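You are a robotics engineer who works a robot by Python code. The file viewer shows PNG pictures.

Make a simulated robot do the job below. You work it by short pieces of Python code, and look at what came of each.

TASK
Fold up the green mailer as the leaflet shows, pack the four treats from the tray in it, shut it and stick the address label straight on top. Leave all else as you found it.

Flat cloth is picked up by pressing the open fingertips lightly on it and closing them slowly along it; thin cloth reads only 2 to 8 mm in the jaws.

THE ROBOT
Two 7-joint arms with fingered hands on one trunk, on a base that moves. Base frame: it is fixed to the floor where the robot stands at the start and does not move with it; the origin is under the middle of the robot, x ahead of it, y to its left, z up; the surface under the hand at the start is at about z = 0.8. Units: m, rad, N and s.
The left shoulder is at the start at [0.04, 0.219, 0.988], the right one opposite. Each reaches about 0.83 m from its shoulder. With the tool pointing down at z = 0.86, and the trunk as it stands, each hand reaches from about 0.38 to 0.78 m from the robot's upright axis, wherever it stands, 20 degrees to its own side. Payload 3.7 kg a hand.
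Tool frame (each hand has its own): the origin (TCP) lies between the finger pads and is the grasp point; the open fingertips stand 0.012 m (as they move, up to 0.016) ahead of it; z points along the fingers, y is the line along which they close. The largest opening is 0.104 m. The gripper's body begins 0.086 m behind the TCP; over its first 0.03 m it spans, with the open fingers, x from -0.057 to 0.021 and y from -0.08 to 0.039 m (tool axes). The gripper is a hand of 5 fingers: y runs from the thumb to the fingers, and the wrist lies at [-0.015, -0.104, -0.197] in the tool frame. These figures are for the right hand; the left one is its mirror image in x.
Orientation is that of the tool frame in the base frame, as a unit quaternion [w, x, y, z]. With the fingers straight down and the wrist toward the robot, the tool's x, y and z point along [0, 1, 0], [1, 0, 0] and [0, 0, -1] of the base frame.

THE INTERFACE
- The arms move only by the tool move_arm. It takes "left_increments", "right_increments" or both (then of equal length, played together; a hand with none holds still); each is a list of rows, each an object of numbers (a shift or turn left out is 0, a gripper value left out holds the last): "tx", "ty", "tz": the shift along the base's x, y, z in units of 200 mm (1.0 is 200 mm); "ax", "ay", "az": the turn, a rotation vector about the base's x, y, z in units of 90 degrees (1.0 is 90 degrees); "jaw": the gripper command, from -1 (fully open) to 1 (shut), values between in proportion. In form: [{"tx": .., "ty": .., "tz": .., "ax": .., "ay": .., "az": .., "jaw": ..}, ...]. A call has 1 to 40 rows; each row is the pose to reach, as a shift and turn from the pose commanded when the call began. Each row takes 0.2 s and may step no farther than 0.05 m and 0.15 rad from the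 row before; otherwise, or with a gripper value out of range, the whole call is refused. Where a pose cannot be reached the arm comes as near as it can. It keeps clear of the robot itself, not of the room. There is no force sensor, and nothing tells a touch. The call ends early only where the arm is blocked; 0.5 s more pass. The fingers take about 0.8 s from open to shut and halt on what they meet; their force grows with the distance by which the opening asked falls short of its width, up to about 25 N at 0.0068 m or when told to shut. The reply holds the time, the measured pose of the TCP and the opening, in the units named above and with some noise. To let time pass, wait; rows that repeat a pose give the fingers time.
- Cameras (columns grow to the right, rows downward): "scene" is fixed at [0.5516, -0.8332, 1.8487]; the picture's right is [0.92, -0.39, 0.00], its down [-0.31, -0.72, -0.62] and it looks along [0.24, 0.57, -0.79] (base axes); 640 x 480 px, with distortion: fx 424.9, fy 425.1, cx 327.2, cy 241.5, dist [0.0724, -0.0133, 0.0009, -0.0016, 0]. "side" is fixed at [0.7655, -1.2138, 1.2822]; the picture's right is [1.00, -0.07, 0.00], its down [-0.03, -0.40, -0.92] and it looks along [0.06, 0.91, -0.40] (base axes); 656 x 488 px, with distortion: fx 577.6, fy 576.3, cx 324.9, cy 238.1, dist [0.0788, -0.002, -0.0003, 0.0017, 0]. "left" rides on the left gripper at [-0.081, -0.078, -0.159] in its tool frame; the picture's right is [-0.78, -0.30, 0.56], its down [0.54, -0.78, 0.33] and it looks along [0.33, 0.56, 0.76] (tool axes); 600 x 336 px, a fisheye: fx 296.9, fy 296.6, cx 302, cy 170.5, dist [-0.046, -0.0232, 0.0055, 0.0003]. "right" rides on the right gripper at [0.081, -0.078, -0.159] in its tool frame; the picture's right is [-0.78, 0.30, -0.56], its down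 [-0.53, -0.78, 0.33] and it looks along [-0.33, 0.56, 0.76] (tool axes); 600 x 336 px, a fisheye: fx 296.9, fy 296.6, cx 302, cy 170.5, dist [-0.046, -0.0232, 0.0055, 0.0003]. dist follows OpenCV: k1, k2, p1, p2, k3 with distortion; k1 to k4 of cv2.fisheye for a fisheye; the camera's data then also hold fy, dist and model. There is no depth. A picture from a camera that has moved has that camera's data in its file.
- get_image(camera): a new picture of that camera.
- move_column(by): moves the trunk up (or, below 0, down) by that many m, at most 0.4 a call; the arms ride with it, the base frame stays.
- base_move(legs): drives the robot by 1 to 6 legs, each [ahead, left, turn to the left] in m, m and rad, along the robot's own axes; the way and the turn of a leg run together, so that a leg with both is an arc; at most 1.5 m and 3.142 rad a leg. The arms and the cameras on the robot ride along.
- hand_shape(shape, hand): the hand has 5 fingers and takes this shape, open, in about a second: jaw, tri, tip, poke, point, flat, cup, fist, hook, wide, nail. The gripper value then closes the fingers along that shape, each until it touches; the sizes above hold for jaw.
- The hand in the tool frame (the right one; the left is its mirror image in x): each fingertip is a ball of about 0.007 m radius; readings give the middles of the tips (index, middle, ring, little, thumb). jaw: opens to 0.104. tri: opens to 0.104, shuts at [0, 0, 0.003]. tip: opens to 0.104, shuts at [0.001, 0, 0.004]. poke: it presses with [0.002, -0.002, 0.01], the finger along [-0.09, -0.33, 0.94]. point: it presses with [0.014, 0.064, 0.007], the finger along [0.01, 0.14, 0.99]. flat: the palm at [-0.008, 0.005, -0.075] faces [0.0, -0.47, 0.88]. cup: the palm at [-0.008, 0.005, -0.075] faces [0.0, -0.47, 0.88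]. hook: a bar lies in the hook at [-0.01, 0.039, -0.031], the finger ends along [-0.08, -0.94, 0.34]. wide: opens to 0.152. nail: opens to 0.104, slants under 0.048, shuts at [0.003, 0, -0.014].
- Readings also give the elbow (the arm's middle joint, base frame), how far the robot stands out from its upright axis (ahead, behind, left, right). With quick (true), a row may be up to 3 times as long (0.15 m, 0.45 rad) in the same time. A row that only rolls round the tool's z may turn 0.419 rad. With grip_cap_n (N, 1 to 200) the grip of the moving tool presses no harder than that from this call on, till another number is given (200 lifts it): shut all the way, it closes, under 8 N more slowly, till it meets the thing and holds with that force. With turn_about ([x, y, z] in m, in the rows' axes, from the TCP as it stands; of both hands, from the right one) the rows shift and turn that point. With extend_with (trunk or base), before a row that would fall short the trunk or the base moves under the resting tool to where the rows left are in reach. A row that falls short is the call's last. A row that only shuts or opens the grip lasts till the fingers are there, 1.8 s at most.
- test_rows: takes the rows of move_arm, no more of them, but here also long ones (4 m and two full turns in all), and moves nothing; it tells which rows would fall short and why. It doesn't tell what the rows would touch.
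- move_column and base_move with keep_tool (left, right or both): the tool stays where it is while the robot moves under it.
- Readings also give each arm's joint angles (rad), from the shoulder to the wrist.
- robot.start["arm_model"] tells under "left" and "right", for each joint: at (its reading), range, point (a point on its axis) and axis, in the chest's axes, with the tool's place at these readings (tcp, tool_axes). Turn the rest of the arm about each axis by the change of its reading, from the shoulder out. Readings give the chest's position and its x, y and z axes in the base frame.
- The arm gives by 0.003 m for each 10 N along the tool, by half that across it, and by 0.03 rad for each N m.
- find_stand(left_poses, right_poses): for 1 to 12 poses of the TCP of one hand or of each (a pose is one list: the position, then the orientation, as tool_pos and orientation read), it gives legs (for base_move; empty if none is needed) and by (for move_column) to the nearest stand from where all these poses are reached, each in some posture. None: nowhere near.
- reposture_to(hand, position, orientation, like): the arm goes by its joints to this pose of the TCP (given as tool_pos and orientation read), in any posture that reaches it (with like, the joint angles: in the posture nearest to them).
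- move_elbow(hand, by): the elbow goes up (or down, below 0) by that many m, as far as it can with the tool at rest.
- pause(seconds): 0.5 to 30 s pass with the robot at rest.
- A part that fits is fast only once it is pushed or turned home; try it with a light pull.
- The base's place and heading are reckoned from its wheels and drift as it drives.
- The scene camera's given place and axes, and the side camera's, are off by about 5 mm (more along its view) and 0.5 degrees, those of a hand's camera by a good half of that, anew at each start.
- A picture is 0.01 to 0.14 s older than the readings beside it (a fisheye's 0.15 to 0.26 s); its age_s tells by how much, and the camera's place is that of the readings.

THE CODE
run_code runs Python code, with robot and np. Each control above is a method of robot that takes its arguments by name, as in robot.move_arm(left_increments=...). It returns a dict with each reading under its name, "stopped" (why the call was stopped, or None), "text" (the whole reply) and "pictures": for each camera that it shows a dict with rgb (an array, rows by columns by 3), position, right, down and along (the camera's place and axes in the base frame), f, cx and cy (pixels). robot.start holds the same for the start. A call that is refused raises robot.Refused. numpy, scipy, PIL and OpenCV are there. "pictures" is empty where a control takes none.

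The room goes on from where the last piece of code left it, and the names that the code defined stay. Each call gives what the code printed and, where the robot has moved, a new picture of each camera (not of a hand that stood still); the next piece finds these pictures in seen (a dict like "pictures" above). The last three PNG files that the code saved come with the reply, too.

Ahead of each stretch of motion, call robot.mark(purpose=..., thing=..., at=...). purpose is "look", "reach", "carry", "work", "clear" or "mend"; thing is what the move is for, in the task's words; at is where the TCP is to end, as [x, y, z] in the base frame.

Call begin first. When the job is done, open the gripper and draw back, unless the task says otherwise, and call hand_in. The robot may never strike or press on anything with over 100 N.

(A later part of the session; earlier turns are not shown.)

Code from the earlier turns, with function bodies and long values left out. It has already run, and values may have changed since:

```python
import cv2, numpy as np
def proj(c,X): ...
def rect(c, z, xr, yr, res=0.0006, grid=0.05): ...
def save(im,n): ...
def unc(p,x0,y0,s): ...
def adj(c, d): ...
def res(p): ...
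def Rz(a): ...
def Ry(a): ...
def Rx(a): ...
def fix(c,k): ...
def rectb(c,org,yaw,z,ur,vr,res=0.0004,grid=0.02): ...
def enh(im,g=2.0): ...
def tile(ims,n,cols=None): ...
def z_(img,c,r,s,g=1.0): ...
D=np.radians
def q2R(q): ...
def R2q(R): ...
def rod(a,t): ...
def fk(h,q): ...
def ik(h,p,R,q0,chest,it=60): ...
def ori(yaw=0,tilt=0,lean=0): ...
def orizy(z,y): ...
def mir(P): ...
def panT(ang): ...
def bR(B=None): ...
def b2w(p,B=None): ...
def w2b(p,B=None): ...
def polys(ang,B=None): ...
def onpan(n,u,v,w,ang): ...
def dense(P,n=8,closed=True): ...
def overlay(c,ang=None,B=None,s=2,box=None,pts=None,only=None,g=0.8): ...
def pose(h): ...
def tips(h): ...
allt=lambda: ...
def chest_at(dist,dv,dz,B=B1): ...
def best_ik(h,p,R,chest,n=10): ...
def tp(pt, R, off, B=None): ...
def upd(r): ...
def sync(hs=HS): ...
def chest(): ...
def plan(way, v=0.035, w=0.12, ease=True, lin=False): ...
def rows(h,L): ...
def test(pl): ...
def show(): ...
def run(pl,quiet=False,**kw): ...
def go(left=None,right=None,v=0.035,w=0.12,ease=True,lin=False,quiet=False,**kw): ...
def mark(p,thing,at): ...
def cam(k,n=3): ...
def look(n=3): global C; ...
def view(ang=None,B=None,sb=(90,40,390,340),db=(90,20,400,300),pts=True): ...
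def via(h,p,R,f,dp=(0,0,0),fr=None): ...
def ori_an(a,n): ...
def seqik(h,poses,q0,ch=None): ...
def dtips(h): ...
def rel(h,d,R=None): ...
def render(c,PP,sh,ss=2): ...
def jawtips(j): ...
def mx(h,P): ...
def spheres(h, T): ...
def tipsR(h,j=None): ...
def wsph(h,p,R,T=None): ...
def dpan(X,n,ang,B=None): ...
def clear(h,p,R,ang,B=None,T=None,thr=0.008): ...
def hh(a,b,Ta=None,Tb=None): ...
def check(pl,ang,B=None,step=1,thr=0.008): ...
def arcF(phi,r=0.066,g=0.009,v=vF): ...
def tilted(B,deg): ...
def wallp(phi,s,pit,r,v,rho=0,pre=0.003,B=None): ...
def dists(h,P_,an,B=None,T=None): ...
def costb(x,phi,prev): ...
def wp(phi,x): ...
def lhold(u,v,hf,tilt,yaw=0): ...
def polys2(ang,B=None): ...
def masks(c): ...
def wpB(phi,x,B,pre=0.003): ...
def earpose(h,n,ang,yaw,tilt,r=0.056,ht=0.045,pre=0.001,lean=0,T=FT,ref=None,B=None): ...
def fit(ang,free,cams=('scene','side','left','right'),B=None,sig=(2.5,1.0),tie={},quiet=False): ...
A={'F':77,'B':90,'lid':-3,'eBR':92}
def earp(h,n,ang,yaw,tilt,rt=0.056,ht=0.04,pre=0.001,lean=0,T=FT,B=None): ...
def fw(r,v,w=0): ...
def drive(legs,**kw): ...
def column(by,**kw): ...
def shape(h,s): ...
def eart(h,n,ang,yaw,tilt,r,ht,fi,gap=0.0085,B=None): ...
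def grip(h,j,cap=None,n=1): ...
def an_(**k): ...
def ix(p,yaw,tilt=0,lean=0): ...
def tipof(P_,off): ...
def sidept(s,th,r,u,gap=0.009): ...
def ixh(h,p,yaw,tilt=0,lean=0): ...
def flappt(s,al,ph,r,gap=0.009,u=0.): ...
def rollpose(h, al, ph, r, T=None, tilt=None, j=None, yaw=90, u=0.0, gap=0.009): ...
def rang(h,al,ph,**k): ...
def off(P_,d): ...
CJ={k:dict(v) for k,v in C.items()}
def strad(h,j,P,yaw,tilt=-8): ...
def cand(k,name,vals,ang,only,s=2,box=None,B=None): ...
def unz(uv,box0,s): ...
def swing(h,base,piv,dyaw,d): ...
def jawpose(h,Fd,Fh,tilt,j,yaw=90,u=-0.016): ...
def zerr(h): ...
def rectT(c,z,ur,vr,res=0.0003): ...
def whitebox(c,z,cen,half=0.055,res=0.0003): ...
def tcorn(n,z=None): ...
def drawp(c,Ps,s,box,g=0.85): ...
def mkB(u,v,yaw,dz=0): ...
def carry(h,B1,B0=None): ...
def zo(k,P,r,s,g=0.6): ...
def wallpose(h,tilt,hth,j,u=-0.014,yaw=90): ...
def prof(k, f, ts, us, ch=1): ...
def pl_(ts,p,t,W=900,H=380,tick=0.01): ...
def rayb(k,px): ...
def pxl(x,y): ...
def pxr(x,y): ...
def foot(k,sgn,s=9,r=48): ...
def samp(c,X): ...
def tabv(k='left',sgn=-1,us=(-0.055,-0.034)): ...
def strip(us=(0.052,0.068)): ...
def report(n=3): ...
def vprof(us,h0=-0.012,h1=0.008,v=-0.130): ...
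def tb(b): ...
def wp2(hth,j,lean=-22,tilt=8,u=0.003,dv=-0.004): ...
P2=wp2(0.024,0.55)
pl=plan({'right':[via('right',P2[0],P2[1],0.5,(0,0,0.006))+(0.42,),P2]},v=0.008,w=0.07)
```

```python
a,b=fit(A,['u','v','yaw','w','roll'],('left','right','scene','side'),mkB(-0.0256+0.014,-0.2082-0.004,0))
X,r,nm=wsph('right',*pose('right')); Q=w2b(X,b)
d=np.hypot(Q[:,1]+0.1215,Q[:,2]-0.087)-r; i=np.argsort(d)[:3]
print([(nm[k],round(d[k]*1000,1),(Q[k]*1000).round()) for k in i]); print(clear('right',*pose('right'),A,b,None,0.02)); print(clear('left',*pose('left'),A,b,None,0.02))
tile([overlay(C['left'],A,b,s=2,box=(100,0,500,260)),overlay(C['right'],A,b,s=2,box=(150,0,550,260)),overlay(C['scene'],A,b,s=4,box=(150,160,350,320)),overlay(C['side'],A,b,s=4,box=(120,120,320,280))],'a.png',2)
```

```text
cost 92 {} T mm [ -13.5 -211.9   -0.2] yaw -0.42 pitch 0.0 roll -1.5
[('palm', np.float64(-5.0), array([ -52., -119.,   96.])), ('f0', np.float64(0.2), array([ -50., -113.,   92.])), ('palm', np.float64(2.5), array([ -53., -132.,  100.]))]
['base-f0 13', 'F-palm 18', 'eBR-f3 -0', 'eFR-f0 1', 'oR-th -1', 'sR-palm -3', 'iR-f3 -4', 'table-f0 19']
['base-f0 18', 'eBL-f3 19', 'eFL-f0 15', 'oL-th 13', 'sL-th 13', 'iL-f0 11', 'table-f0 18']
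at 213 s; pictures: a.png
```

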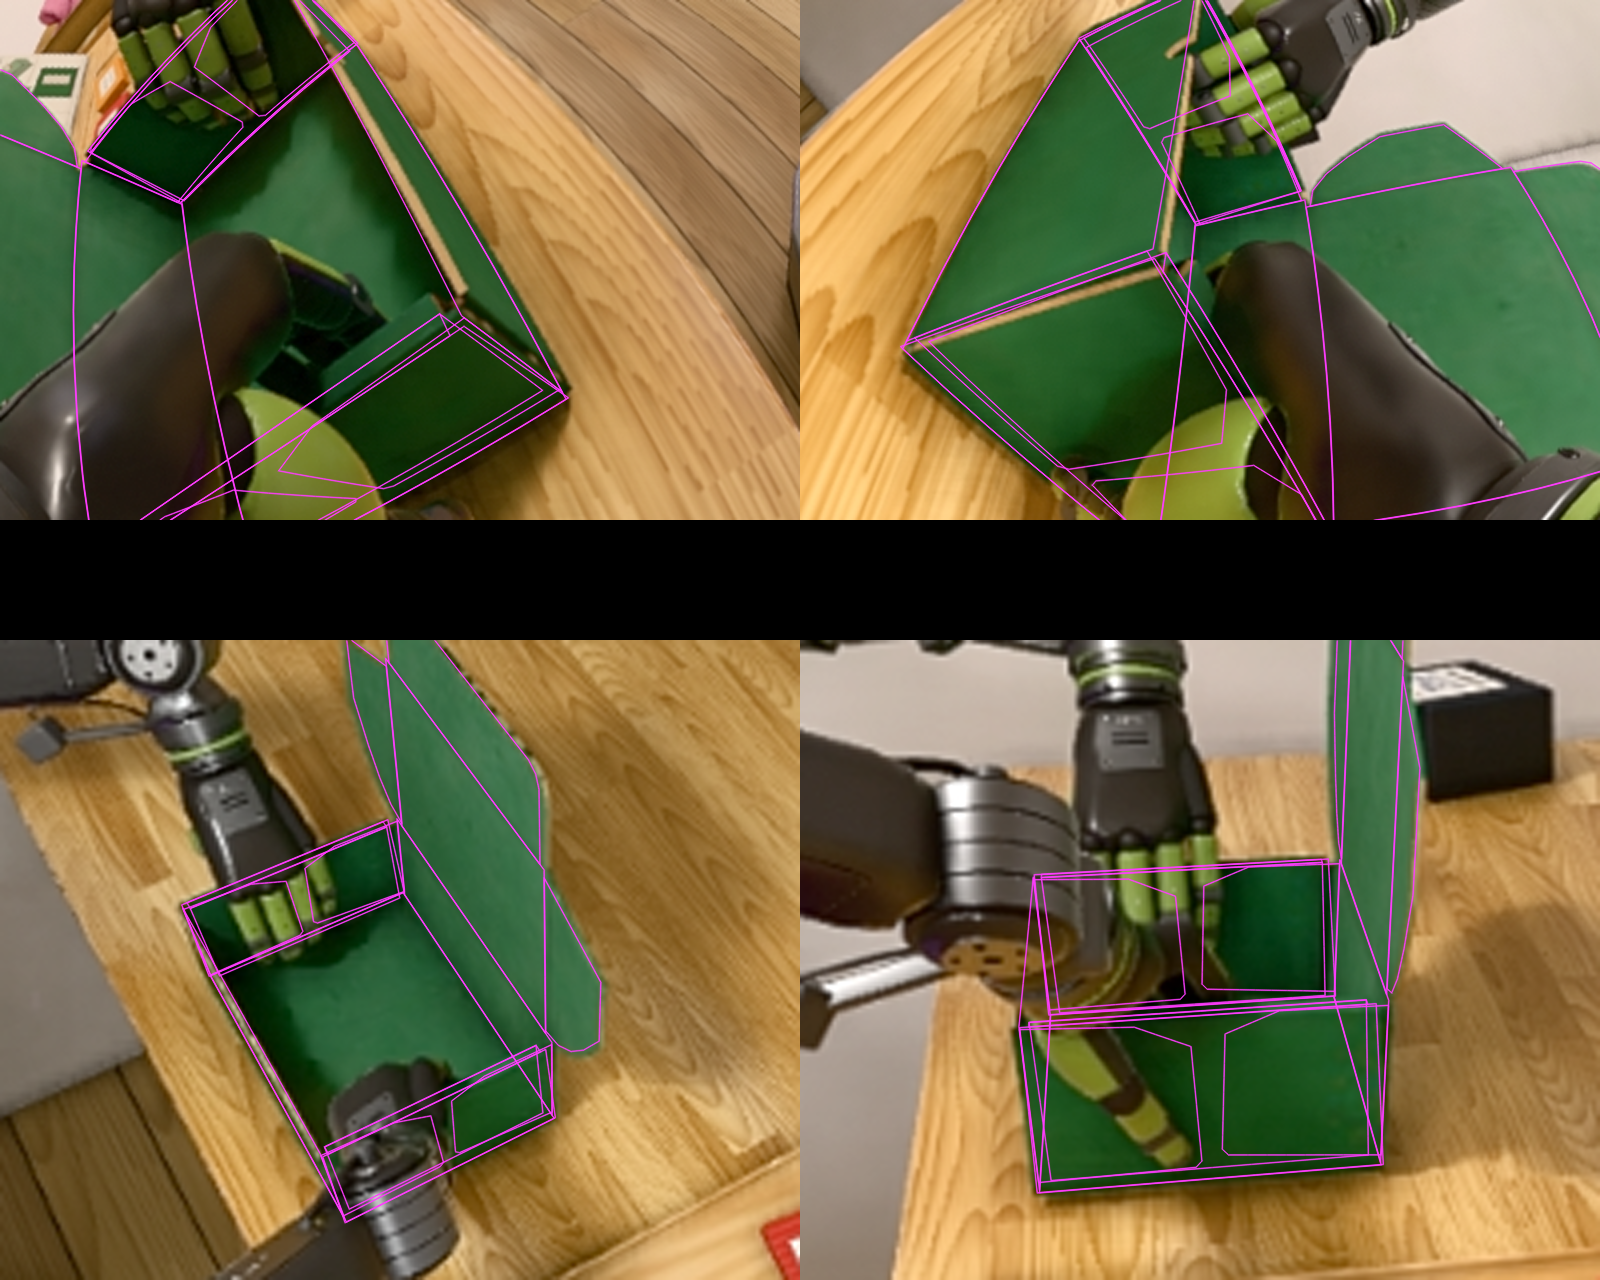

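```python
BOX=mkB(-0.0135,-0.2119,-0.42)
mark('mend','rim of the right inner flap of the mailer',rel('right',(0,0,-0.02))[0])
go(right=[rel('right',(0,0,-0.014))],v=0.004)
report()
print((w2b(tips('right'))*1000).round(1))
print(vprof((0.05,0.07))[:,0].round())
tile([foot('left',-1,7,60),z_(C['side']['rgb'],(222,215),60,7,0.55),z_(C['right']['rgb'],(340,140),42,10,0.5)],'a.png',3)
```

```text
left box [-36.4994 127.9904  31.3   ] err mm [-1.2596 -1.0388  0.9426] rot [-0.12  0.15 -0.17] gap 0.0342 q [ 1.05  0.25 -0.87  0.96  1.37 -1.41 -1.11] elbowT [-0.299  0.132  0.217]
right box [ -17.1689 -127.0306   22.    ] err mm [-1.095  -1.3755  7.6712] rot [ 0.32 -0.15 -0.34] gap 0.0132 q [ 1.46  0.76 -1.95  1.25 -0.53  0.61  1.26] elbowT [-0.335 -0.572  0.325]
t 214.2 chest [0.016, -0.0909, 1.1589]
tabs (np.float64(119.8), np.float64(5.6)) (np.float64(123.5), np.float64(2.2)) left ref (np.float64(109.3), np.float64(0.1)) zerr 7.7 gap 0.0132 tips h [18.6 25.3 34.9 51.3 20.4]
 back G [69 69 69 68 68 67 66 65 64 65 68 73 78 81 83 83 80 71 57 47 44 42 41 39 37 36 35 35]
 frnt G [85 81 78 75 73 69 66 57 52 55 53 48 48 48 48 49 53 58 62 61 57 54 51 50 50 48 44 39]
[[ -21.7 -115.7   18.6]
 [  -5.9 -114.9   25.3]
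 [   8.2 -114.7   34.9]
 [  18.  -117.4   51.3]
 [ -16.8 -135.2   20.4]]
[121. 116. 112. 109. 104.  96.  85.  69.  51.  33.  20.  13.  10.   8.   7.   6.   7.   7.   7.   8.]
at 214 s; pictures: scene, right, side
```

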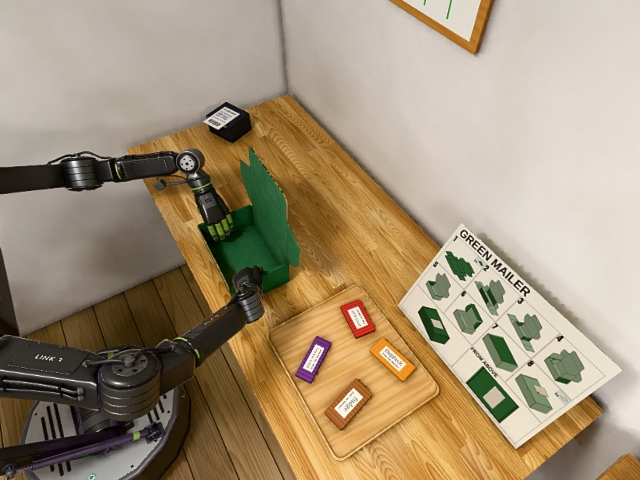

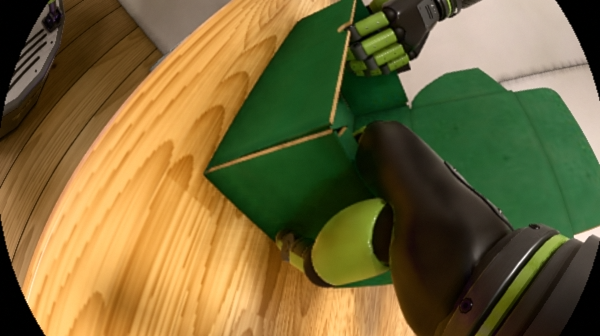

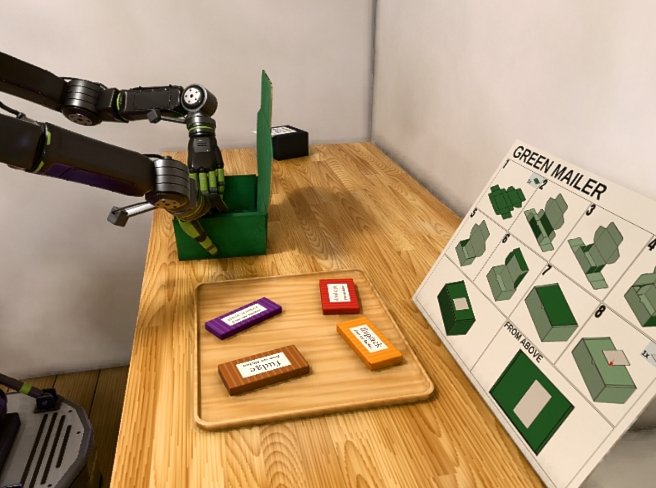

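```python
look(8)
tile([z_(C['right']['rgb'],(342,140),30,14,0.5),foot('left',-1,7,60)],'a.png',2)
```

```text
at 214 s; pictures: a.png
```

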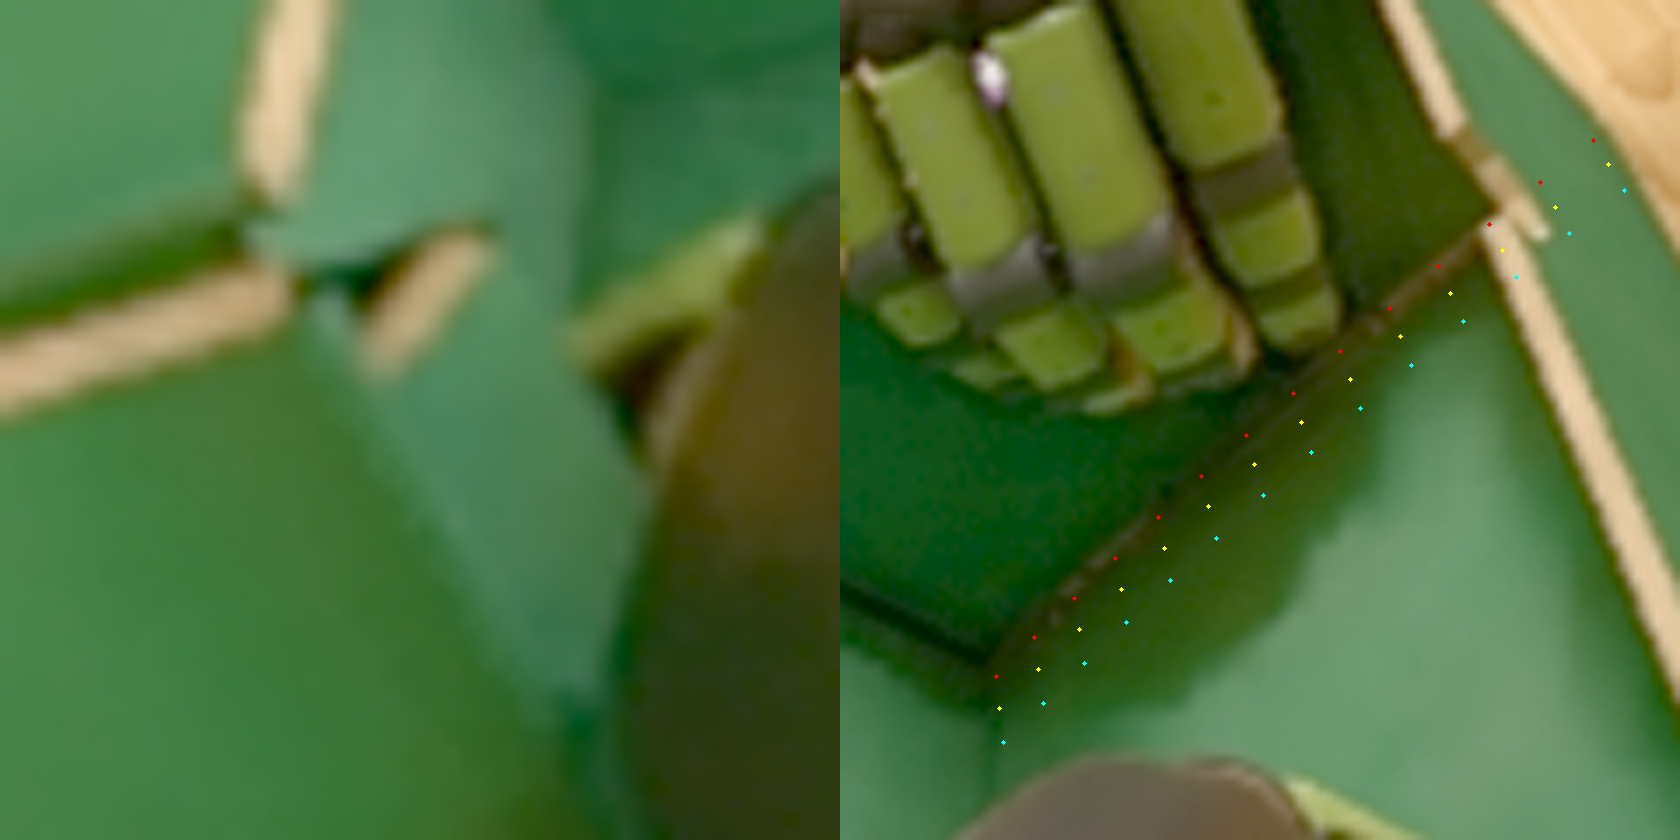

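```python
a,b=fit(A,['u','v','yaw'],('left','right','scene','side'),BOX)
BOX=b
def endview(k,sgn,r=22,s=19):
    c=C[k]; im,o=zo(k,[-0.078,sgn*0.125,0.085],r,s,0.5); im=np.ascontiguousarray(im)
    p0=np.array([-0.078,sgn*0.1285,0.0835]); 
    for t,col in ((0,(255,0,0)),(15,(255,255,0)),(30,(0,255,255)),(45,(255,60,255)),(90,(255,255,255))):
        p1=p0+0.0065*np.array([0,-sgn*np.cos(D(t)),np.sin(D(t))])
        q=(proj(c,np.array([b2w(p0),b2w(p1)]))-o+0.5)*s-0.5; q=q-q[0]+[r*s,r*s*1.7]
        cv2.line(im,tuple(q[0].round().astype(int).tolist()),tuple(q[1].round().astype(int).tolist()),col,2,cv2.LINE_AA)
    return im
tile([endview('left',1),endview('right',-1)],'a.png',2)
```

```text
cost 146 {} T mm [ -11.  -211.5    0. ] yaw -2.98 pitch 0.0 roll 0.0
at 214 s; pictures: a.png
```

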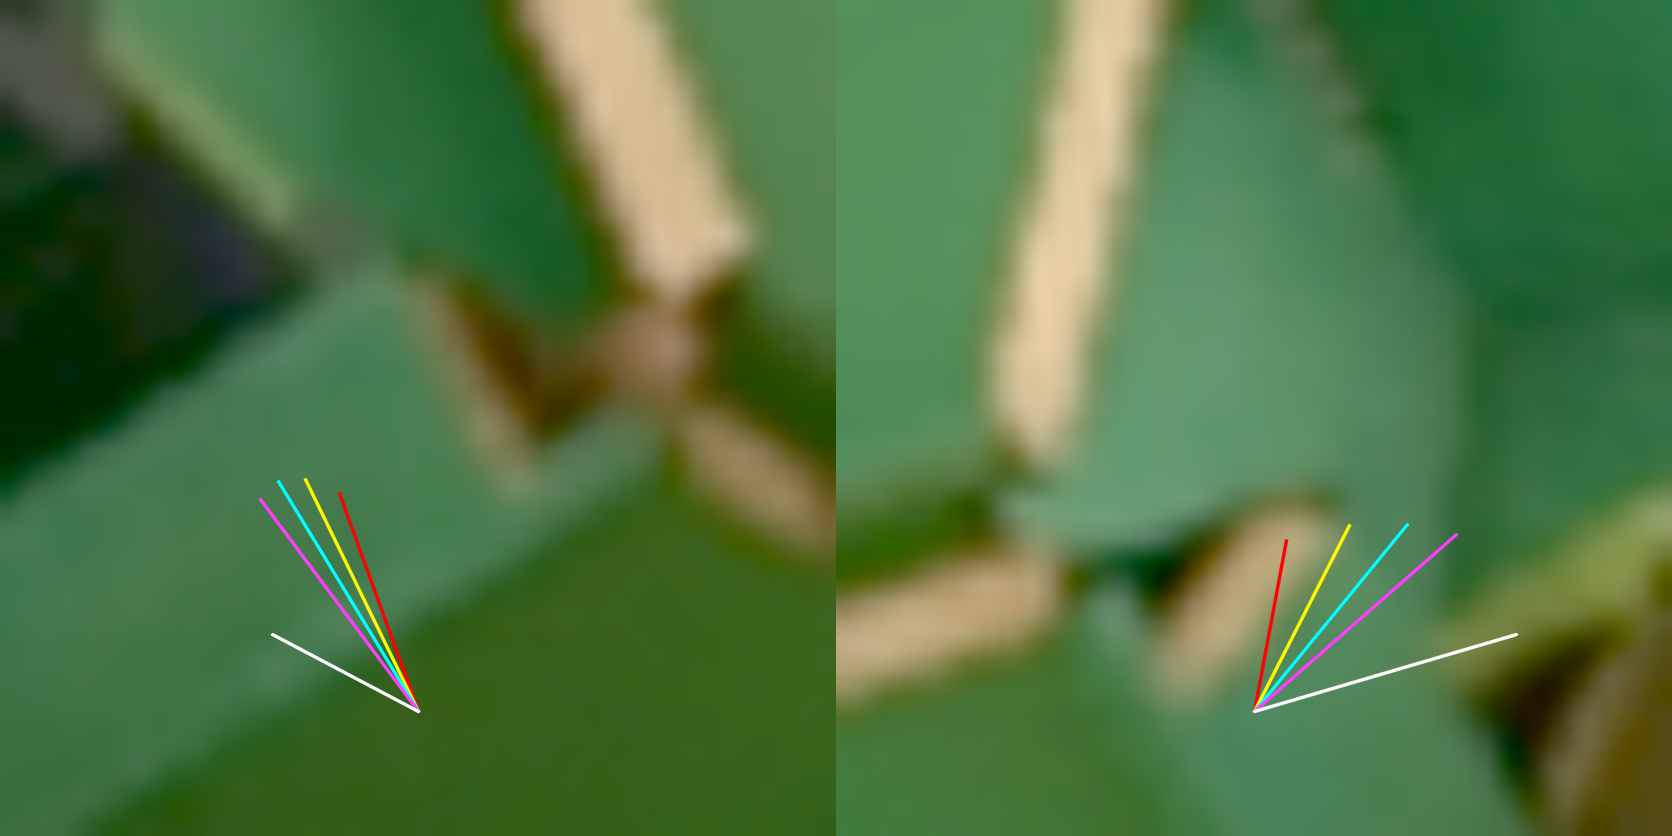

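```python
go(right=[rel('right',(0,0,-0.006))],v=0.004)
report(6)
print((w2b(tips('right'))*1000).round(1))
tile([endview('right',-1),foot('left',-1,7,60)],'a.png',2)
```

```text
left box [-45.5893 125.7467  31.8   ] err mm [-2.108  -1.0094  1.4426] rot [-0.13  0.03 -0.18] gap 0.0342 q [ 1.05  0.25 -0.87  0.96  1.38 -1.41 -1.11] elbowT [-0.299  0.132  0.217]
right box [ -14.1379 -129.6365   20.8   ] err mm [-1.164  -2.8168 12.4712] rot [ 0.69 -0.14 -0.39] gap 0.0133 q [ 1.45  0.76 -1.94  1.24 -0.52  0.61  1.26] elbowT [-0.335 -0.575  0.322]
t 214.9 chest [0.0144, -0.0908, 1.1586]
tabs (np.float64(120.3), np.float64(6.9)) (np.float64(120.8), np.float64(1.8)) left ref (np.float64(112.0), np.float64(0.1)) zerr 12.5 gap 0.0133 tips h [17.5 24.2 33.8 50.2 18.5]
 back G [69 69 69 68 68 67 66 66 64 63 65 69 74 81 84 85 84 80 69 56 48 45 43 40 37 36 36 35]
 frnt G [83 83 84 82 75 70 67 62 58 59 58 56 54 57 62 63 60 56 52 49 43 38 38 39 39 39 40 40]
[[ -19.2 -118.5   17.5]
 [  -3.4 -117.    24.2]
 [  10.7 -116.3   33.8]
 [  20.6 -118.6   50.2]
 [ -12.8 -137.1   18.5]]
at 215 s; pictures: scene, side, a.png
```

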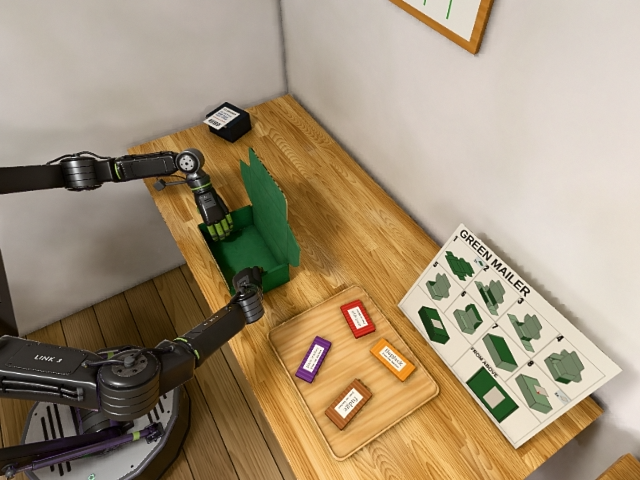

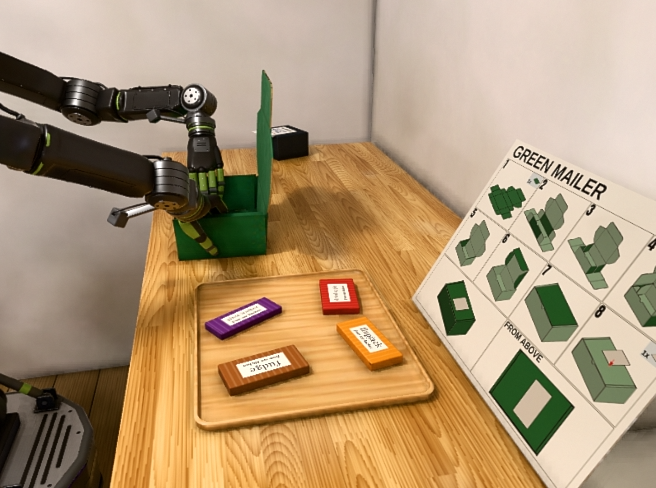

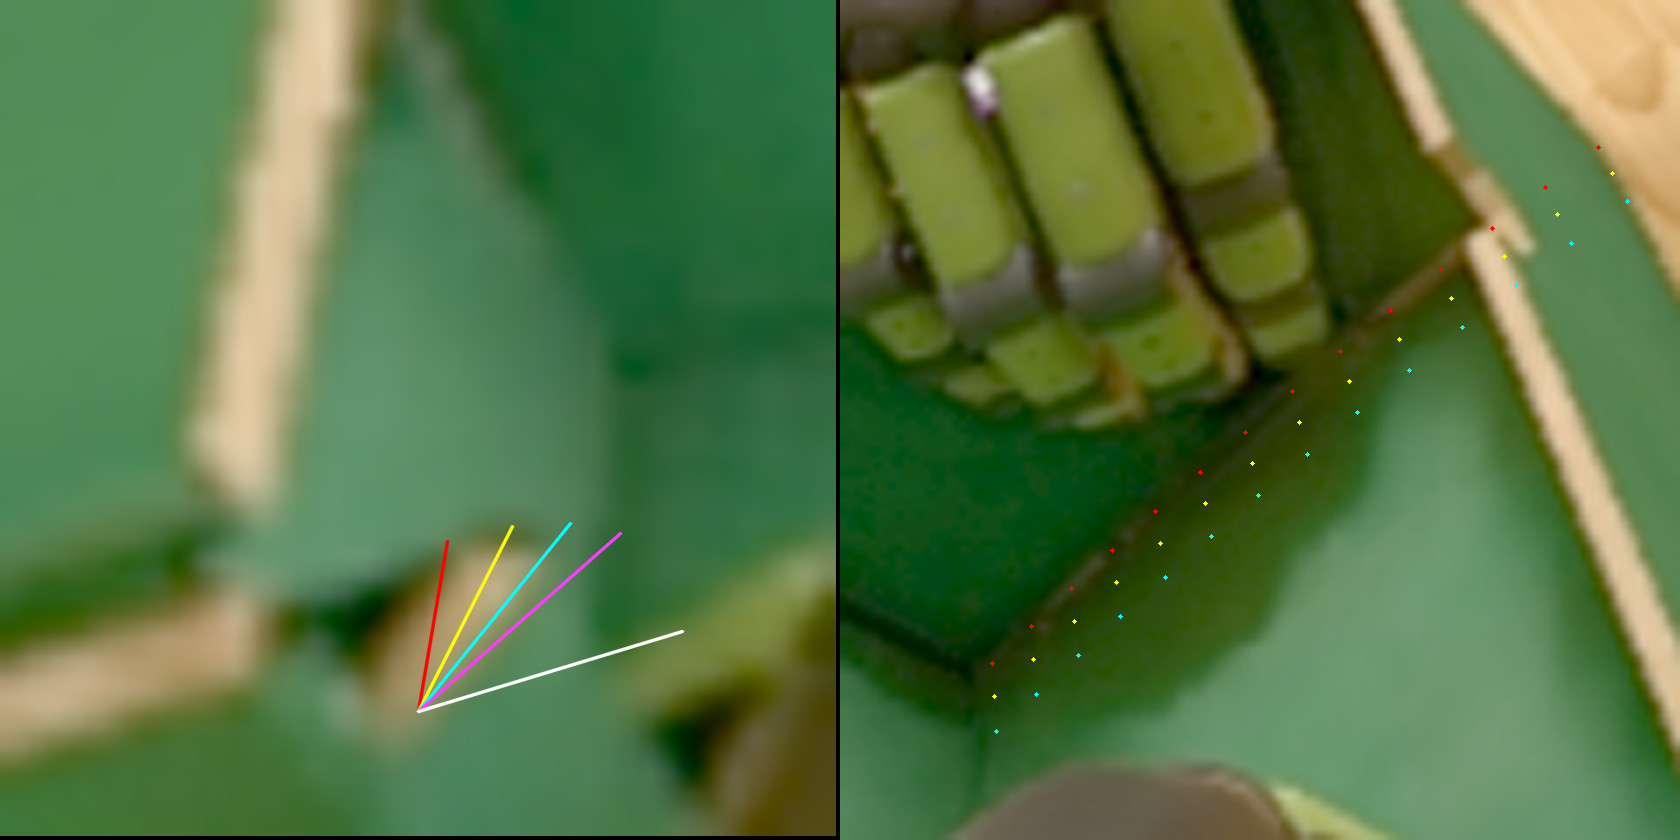

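```python
grip('right',0.55)
report(6)
print((w2b(tips('right'))*1000).round(1))
tile([endview('right',-1),foot('left',-1,7,60)],'a.png',2)
```

```text
right gap 0.022
tabs (np.float64(127.3), np.float64(3.7)) (np.float64(119.3), np.float64(1.3)) left ref (np.float64(132.0), np.float64(0.1)) zerr 7.6 gap 0.022 tips h [12.8 19.9 27.8 45.1 12.5]
 back G [67 66 66 66 65 65 64 63 62 61 65 72 79 84 86 84 76 64 56 52 50 49 48 46 42 38 34 33]
 frnt G [79 70 63 59 58 60 60 58 58 64 70 64 58 55 52 51 56 57 43 30 26 30 34 38 40 38 37 37]
[[ -18.6 -111.2   12.8]
 [  -2.8 -110.8   19.9]
 [  11.8 -110.1   27.8]
 [  21.7 -110.8   45.1]
 [ -10.5 -141.9   12.5]]
at 216 s; pictures: scene, right, side, a.png
```

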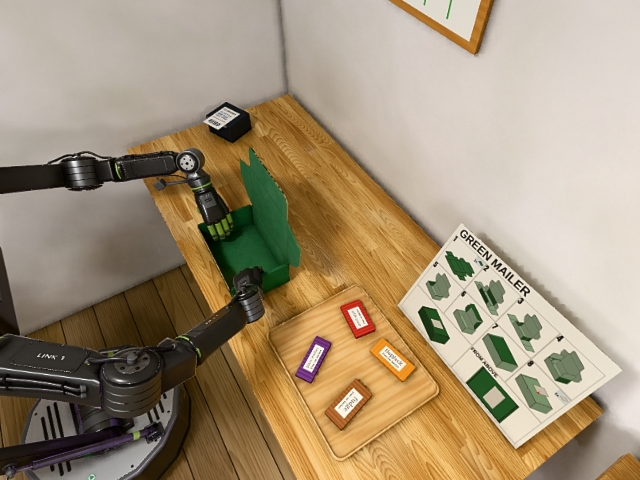

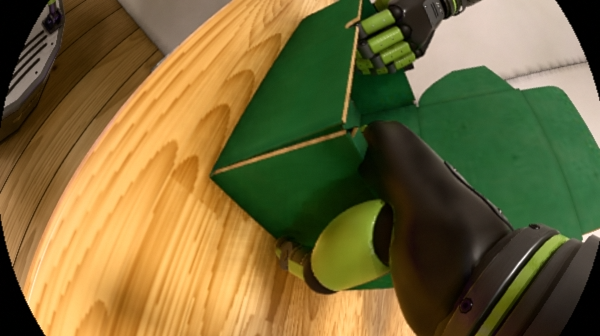

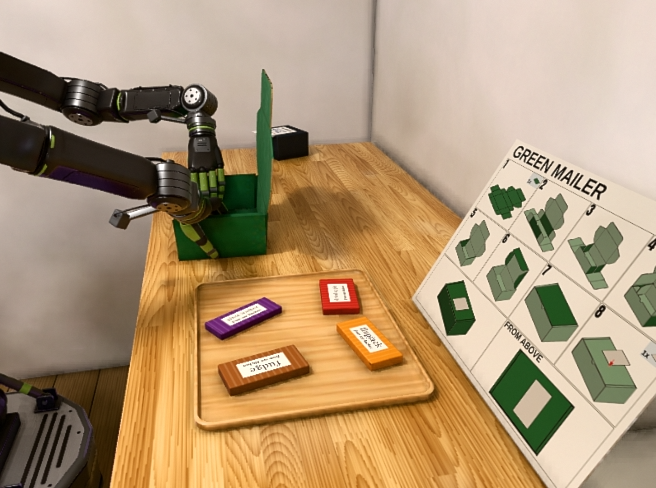

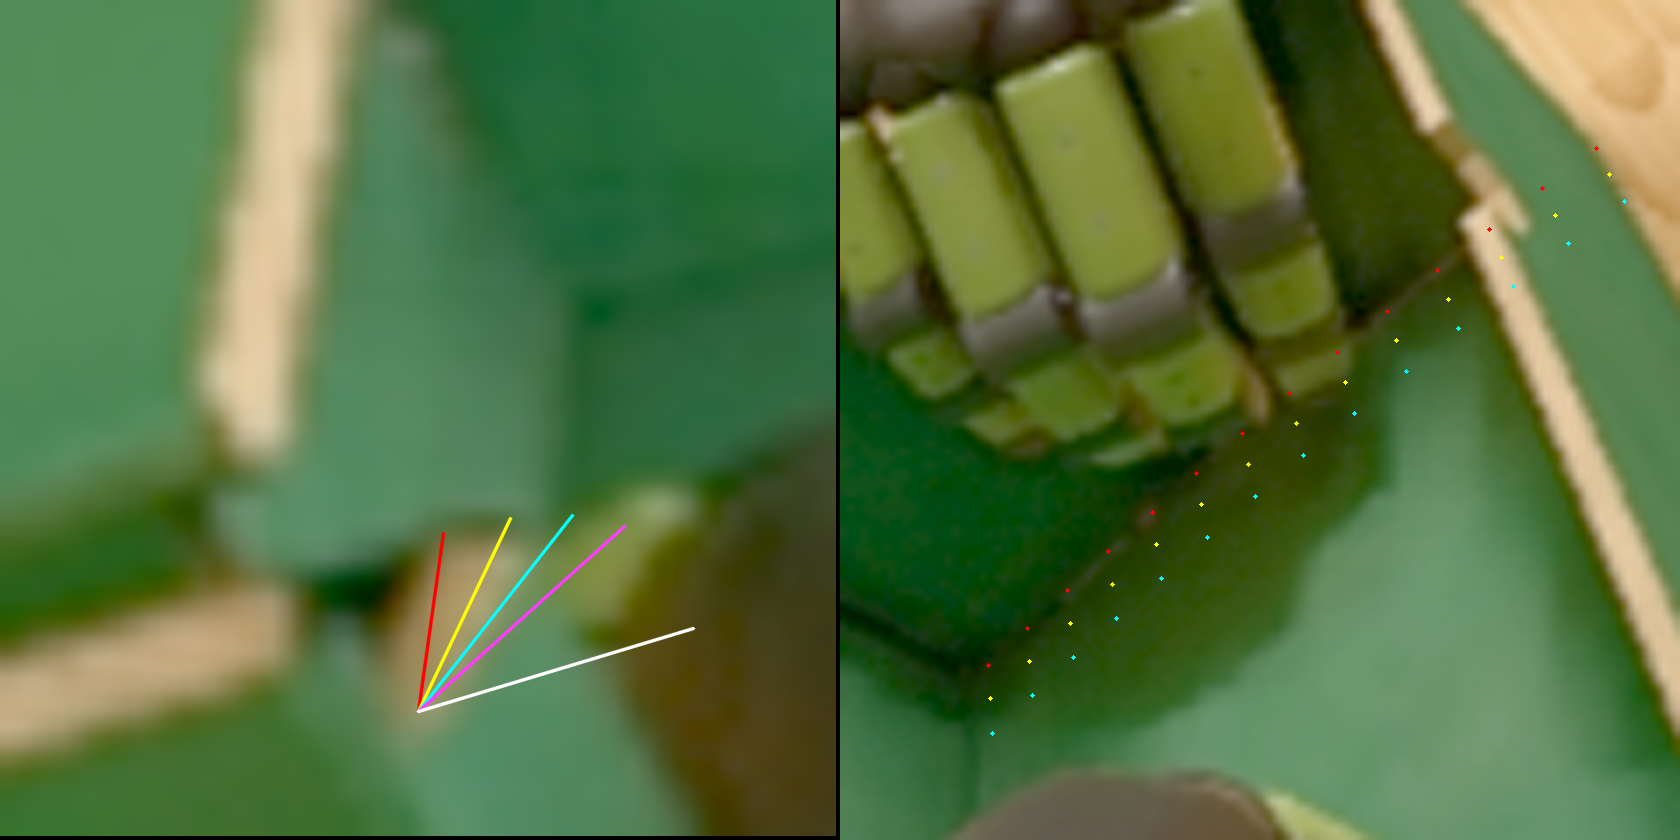

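```python
go(right=[rel('right',(0,0,-0.0065))],v=0.004)
report(6)
print((w2b(tips('right'))*1000).round(1))
tile([endview('right',-1),foot('left',-1,7,60)],'a.png',2)
```

```text
left box [-44.3326 125.2264  31.3   ] err mm [-0.8513 -1.5298  0.9426] rot [-0.12  0.15 -0.17] gap 0.0342 q [ 1.05  0.25 -0.87  0.96  1.38 -1.41 -1.11] elbowT [-0.299  0.136  0.217]
right box [ -14.3032 -125.0005   13.    ] err mm [-1.3293  1.8192 11.1712] rot [ 0.32  0.67 -0.17] gap 0.0227 q [ 1.44  0.74 -1.94  1.22 -0.52  0.62  1.25] elbowT [-0.337 -0.568  0.322]
t 216.9 chest [0.0154, -0.0891, 1.1599]
tabs (np.float64(125.5), np.float64(3.2)) (np.float64(116.3), np.float64(0.4)) left ref (np.float64(127.3), np.float64(0.1)) zerr 11.2 gap 0.0227 tips h [10.  17.  24.9 42.1  9.1]
 back G [66 66 66 66 66 65 64 63 62 62 65 72 77 81 80 74 66 57 52 50 49 48 46 44 41 37 34 31]
 frnt G [69 61 59 58 58 58 57 67 76 69 60 56 52 50 51 52 46 36 30 32 34 37 38 37 36 36 40 45]
[[ -19.2 -109.7   10. ]
 [  -4.1 -108.2   17. ]
 [  10.5 -107.4   24.9]
 [  20.4 -108.2   42.1]
 [ -11.9 -138.5    9.1]]
at 217 s; pictures: scene, side, a.png
```

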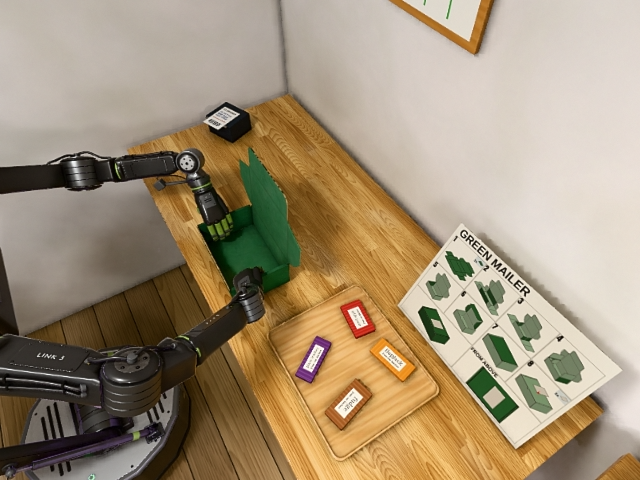

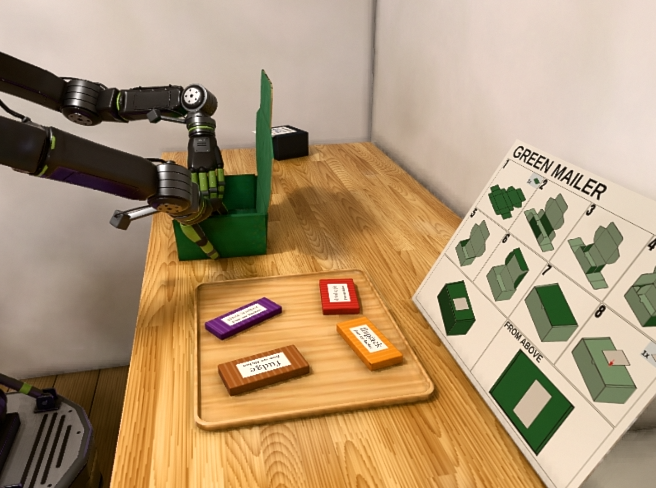

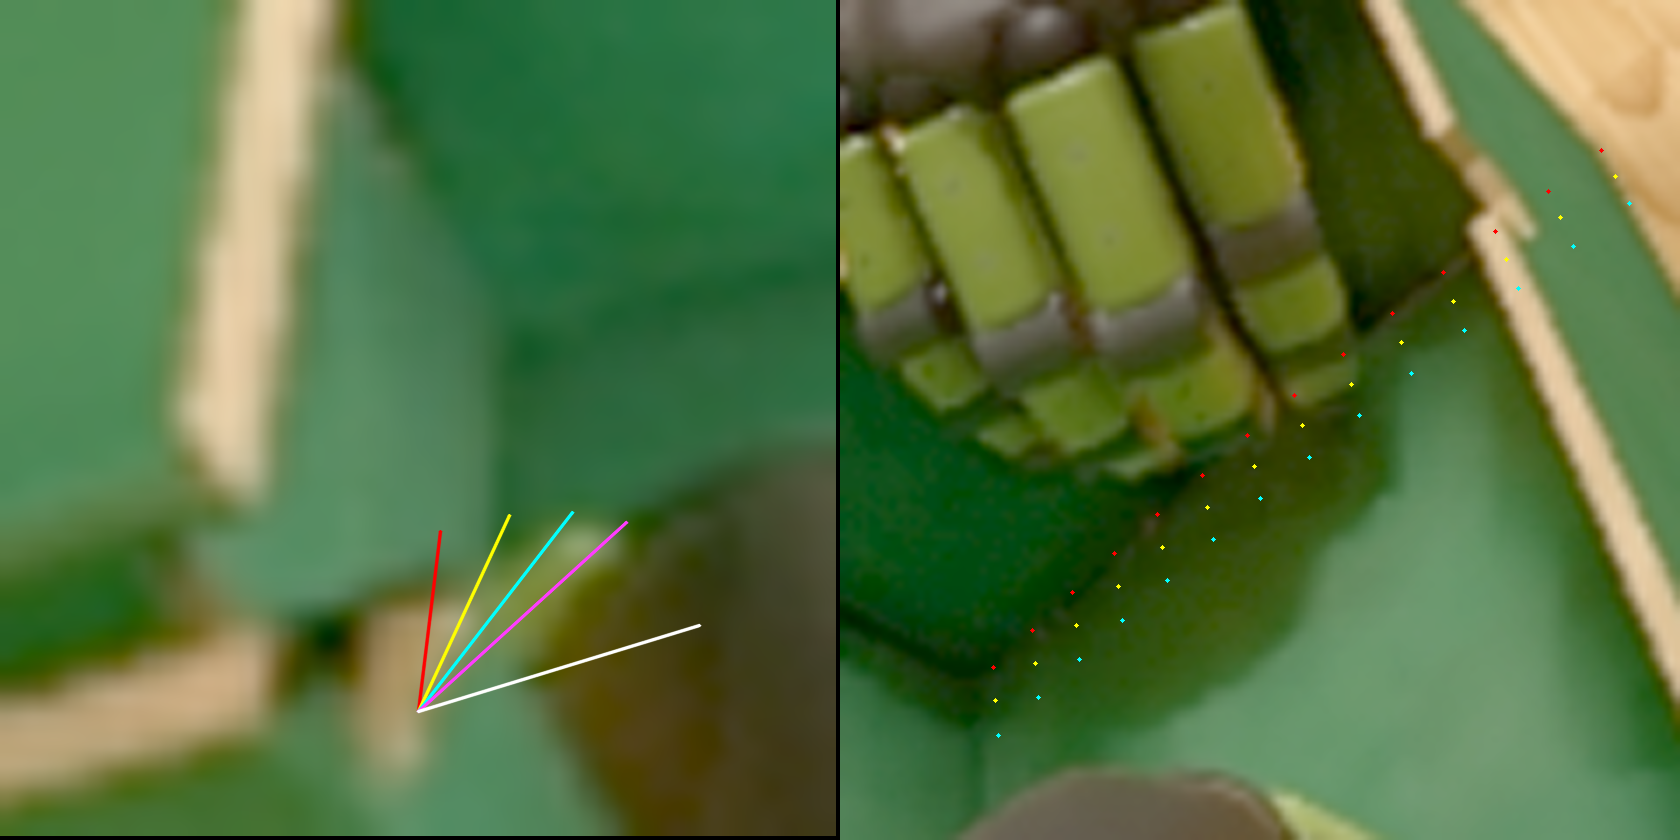

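```python
mark('clear','right inner flap of the mailer',rel('right',(0,0,0.022))[0])
pl={'right':[rel('right',(0,0,0.004))+(0.55,),rel('right',(0,0,0.009))+(0.5,),rel('right',(0,0,0.015))+(0.4,),rel('right',(0,0,0.021))+(0.28,),rel('right',(0,0,0.025))+(0.2,)]}
run(pl)
report(6)
print((w2b(tips('right'))*1000).round(1))
tile([endview('right',-1),foot('left',-1,7,60)],'a.png',2)
```

```text
left box [-43.3182 125.3316  31.6   ] err mm [ 0.1631 -1.4246  1.2426] rot [-0.12  0.14 -0.06] gap 0.0342 q [ 1.05  0.25 -0.87  0.97  1.37 -1.41 -1.11] elbowT [-0.302  0.133  0.214]
right box [ -14.1999 -129.2289   27.4   ] err mm [-1.226  -2.4092  0.5712] rot [ 0.17  0.21 -0.12] gap 0.0417 q [ 1.48  0.77 -1.96  1.26 -0.54  0.61  1.28] elbowT [-0.336 -0.573  0.33 ]
t 218.4 chest [0.0169, -0.0908, 1.1591]
tabs (np.float64(121.8), np.float64(1.0)) (np.float64(119.0), np.float64(0.4)) left ref (np.float64(125.5), np.float64(0.2)) zerr 0.6 gap 0.0417 tips h [25.5 31.2 41.3 57.6 20.8]
 back G [66 66 66 65 65 64 63 62 62 62 67 75 78 78 74 64 56 49 45 44 43 43 42 40 37 35 34 34]
 frnt G [97 97 97 96 96 95 95 93 91 87 83 82 83 83 77 69 63 61 60 59 58 57 59 62 65 61 56 53]
[[ -20.2 -102.2   25.5]
 [  -4.6 -100.9   31.2]
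 [   9.6 -101.9   41.3]
 [  20.7 -101.    57.6]
 [ -11.3 -156.3   20.8]]
at 218 s; pictures: scene, right, side, a.png
```

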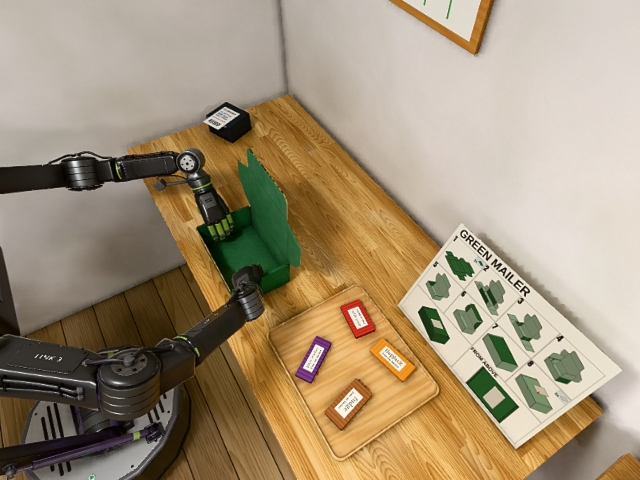

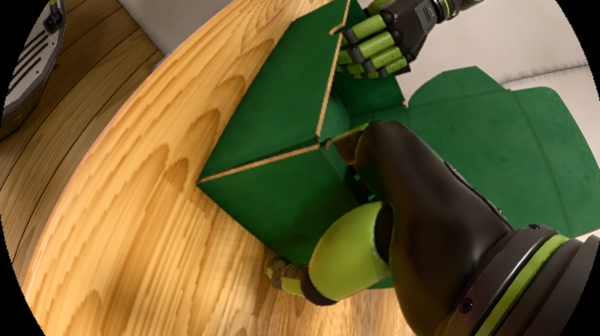

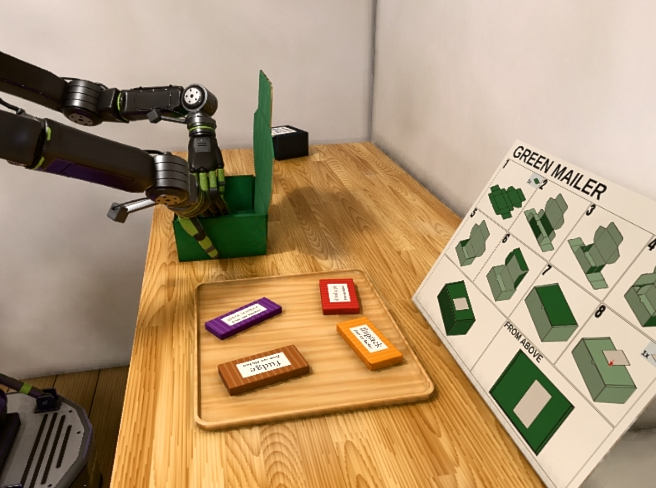

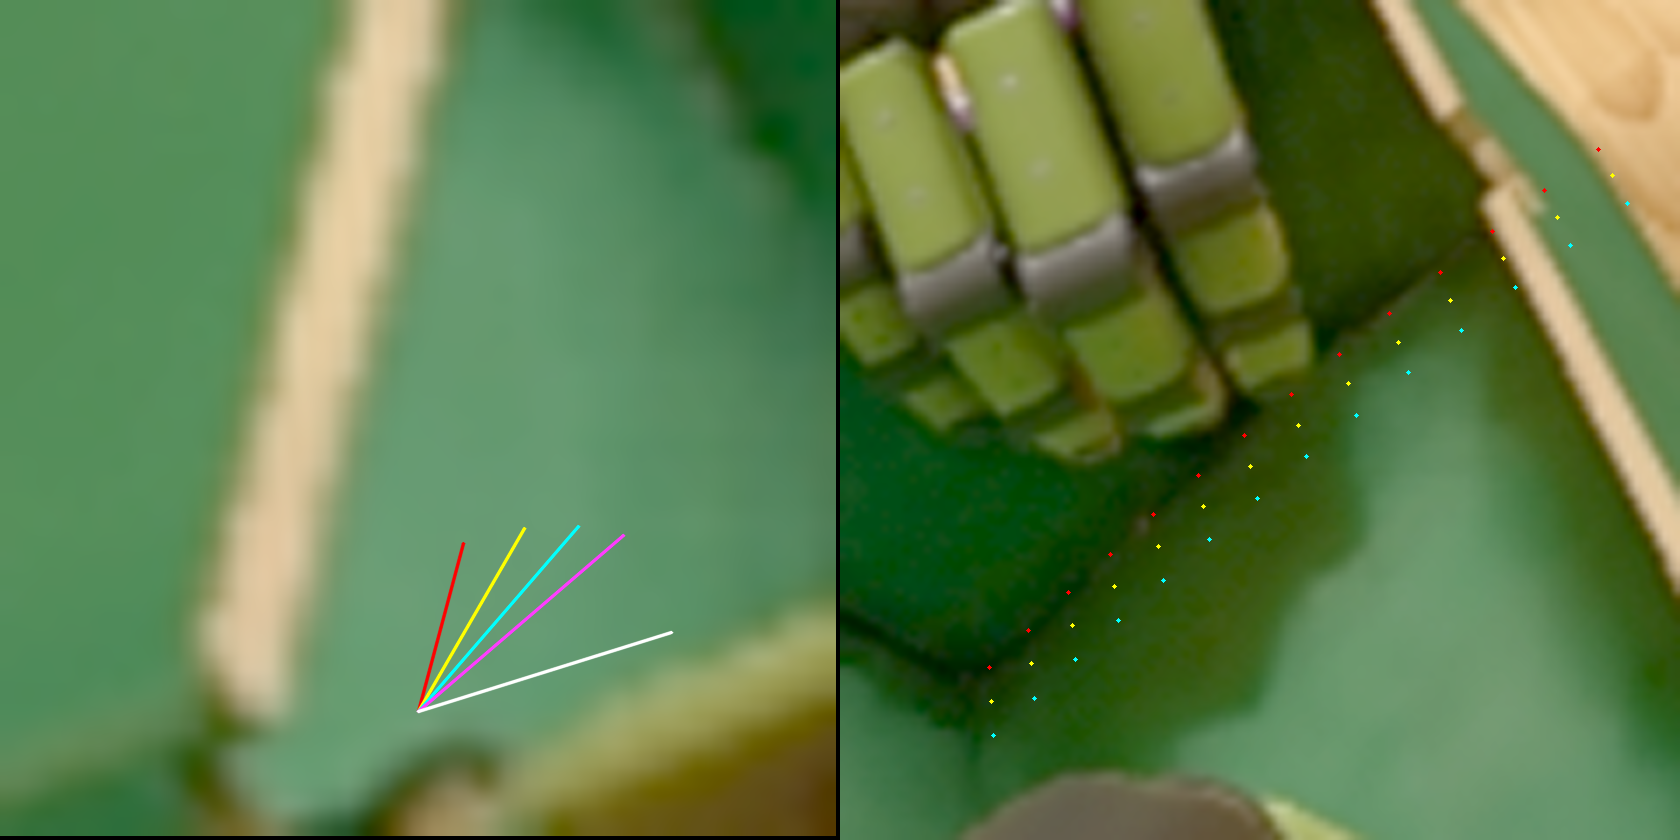

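```python
a,b=fit(A,['u','v','yaw'],('left','right','scene','side'),BOX)
BOX=b
def wp3(hth,j,lean=26,tilt=8,u=0.004,dv=0.002):
    return tp([u,0.137+dv,hth],ori(-90,tilt,lean),[0,-0.0122,0.003])+(j,)
P3=wp3(0.026,0.5)
print(w2b(P3[0]))
pl=plan({'left':[via('left',P3[0],P3[1],0.5,(0,0,0.004))+(0.3,),P3]},v=0.012,w=0.09); print(len(pl['left']),test(pl)['text'][:60])
check(pl,A,step=1,thr=0.006)
tile([overlay(C['left'],A,b,s=2,box=(100,0,500,260)),overlay(C['right'],A,b,s=2,box=(150,0,550,260)),endview('left',1),foot('right',1,7,60)],'a.png',2)
```

```text
cost 161 {} T mm [ -13.5 -216.     0. ] yaw -1.25 pitch 0.0 roll 0.0
[0.002  0.1273 0.0302]
TEST 7 rows: every row is in reach
left fingertips at the last pose, as now bent (base frame): [[0.604, 0.031, 0.829], [0.619, 0.033, 0.837], [0.632, 0.034, 0.847], [0.641, 0.035, 0.865], [0.606, 0.082, 0.826]]
7 every row is in reach
left fingertips at the last pose, as n
0 f1/f1 142  l:[]
1 f1/f1 142  l:[]
2 f1/f1 142  l:[]
3 f1/f1 143  l:[]
4 f1/f1 144  l:[]
5 f1/f1 146  l:['oL-palm 5', 'sL-palm 2', 'iL-palm 2']
6 f1/f1 146  l:['eFL-palm 4', 'oL-palm 2', 'sL-palm -1', 'iL-palm -1']
at 218 s; pictures: scene, side, a.png
```

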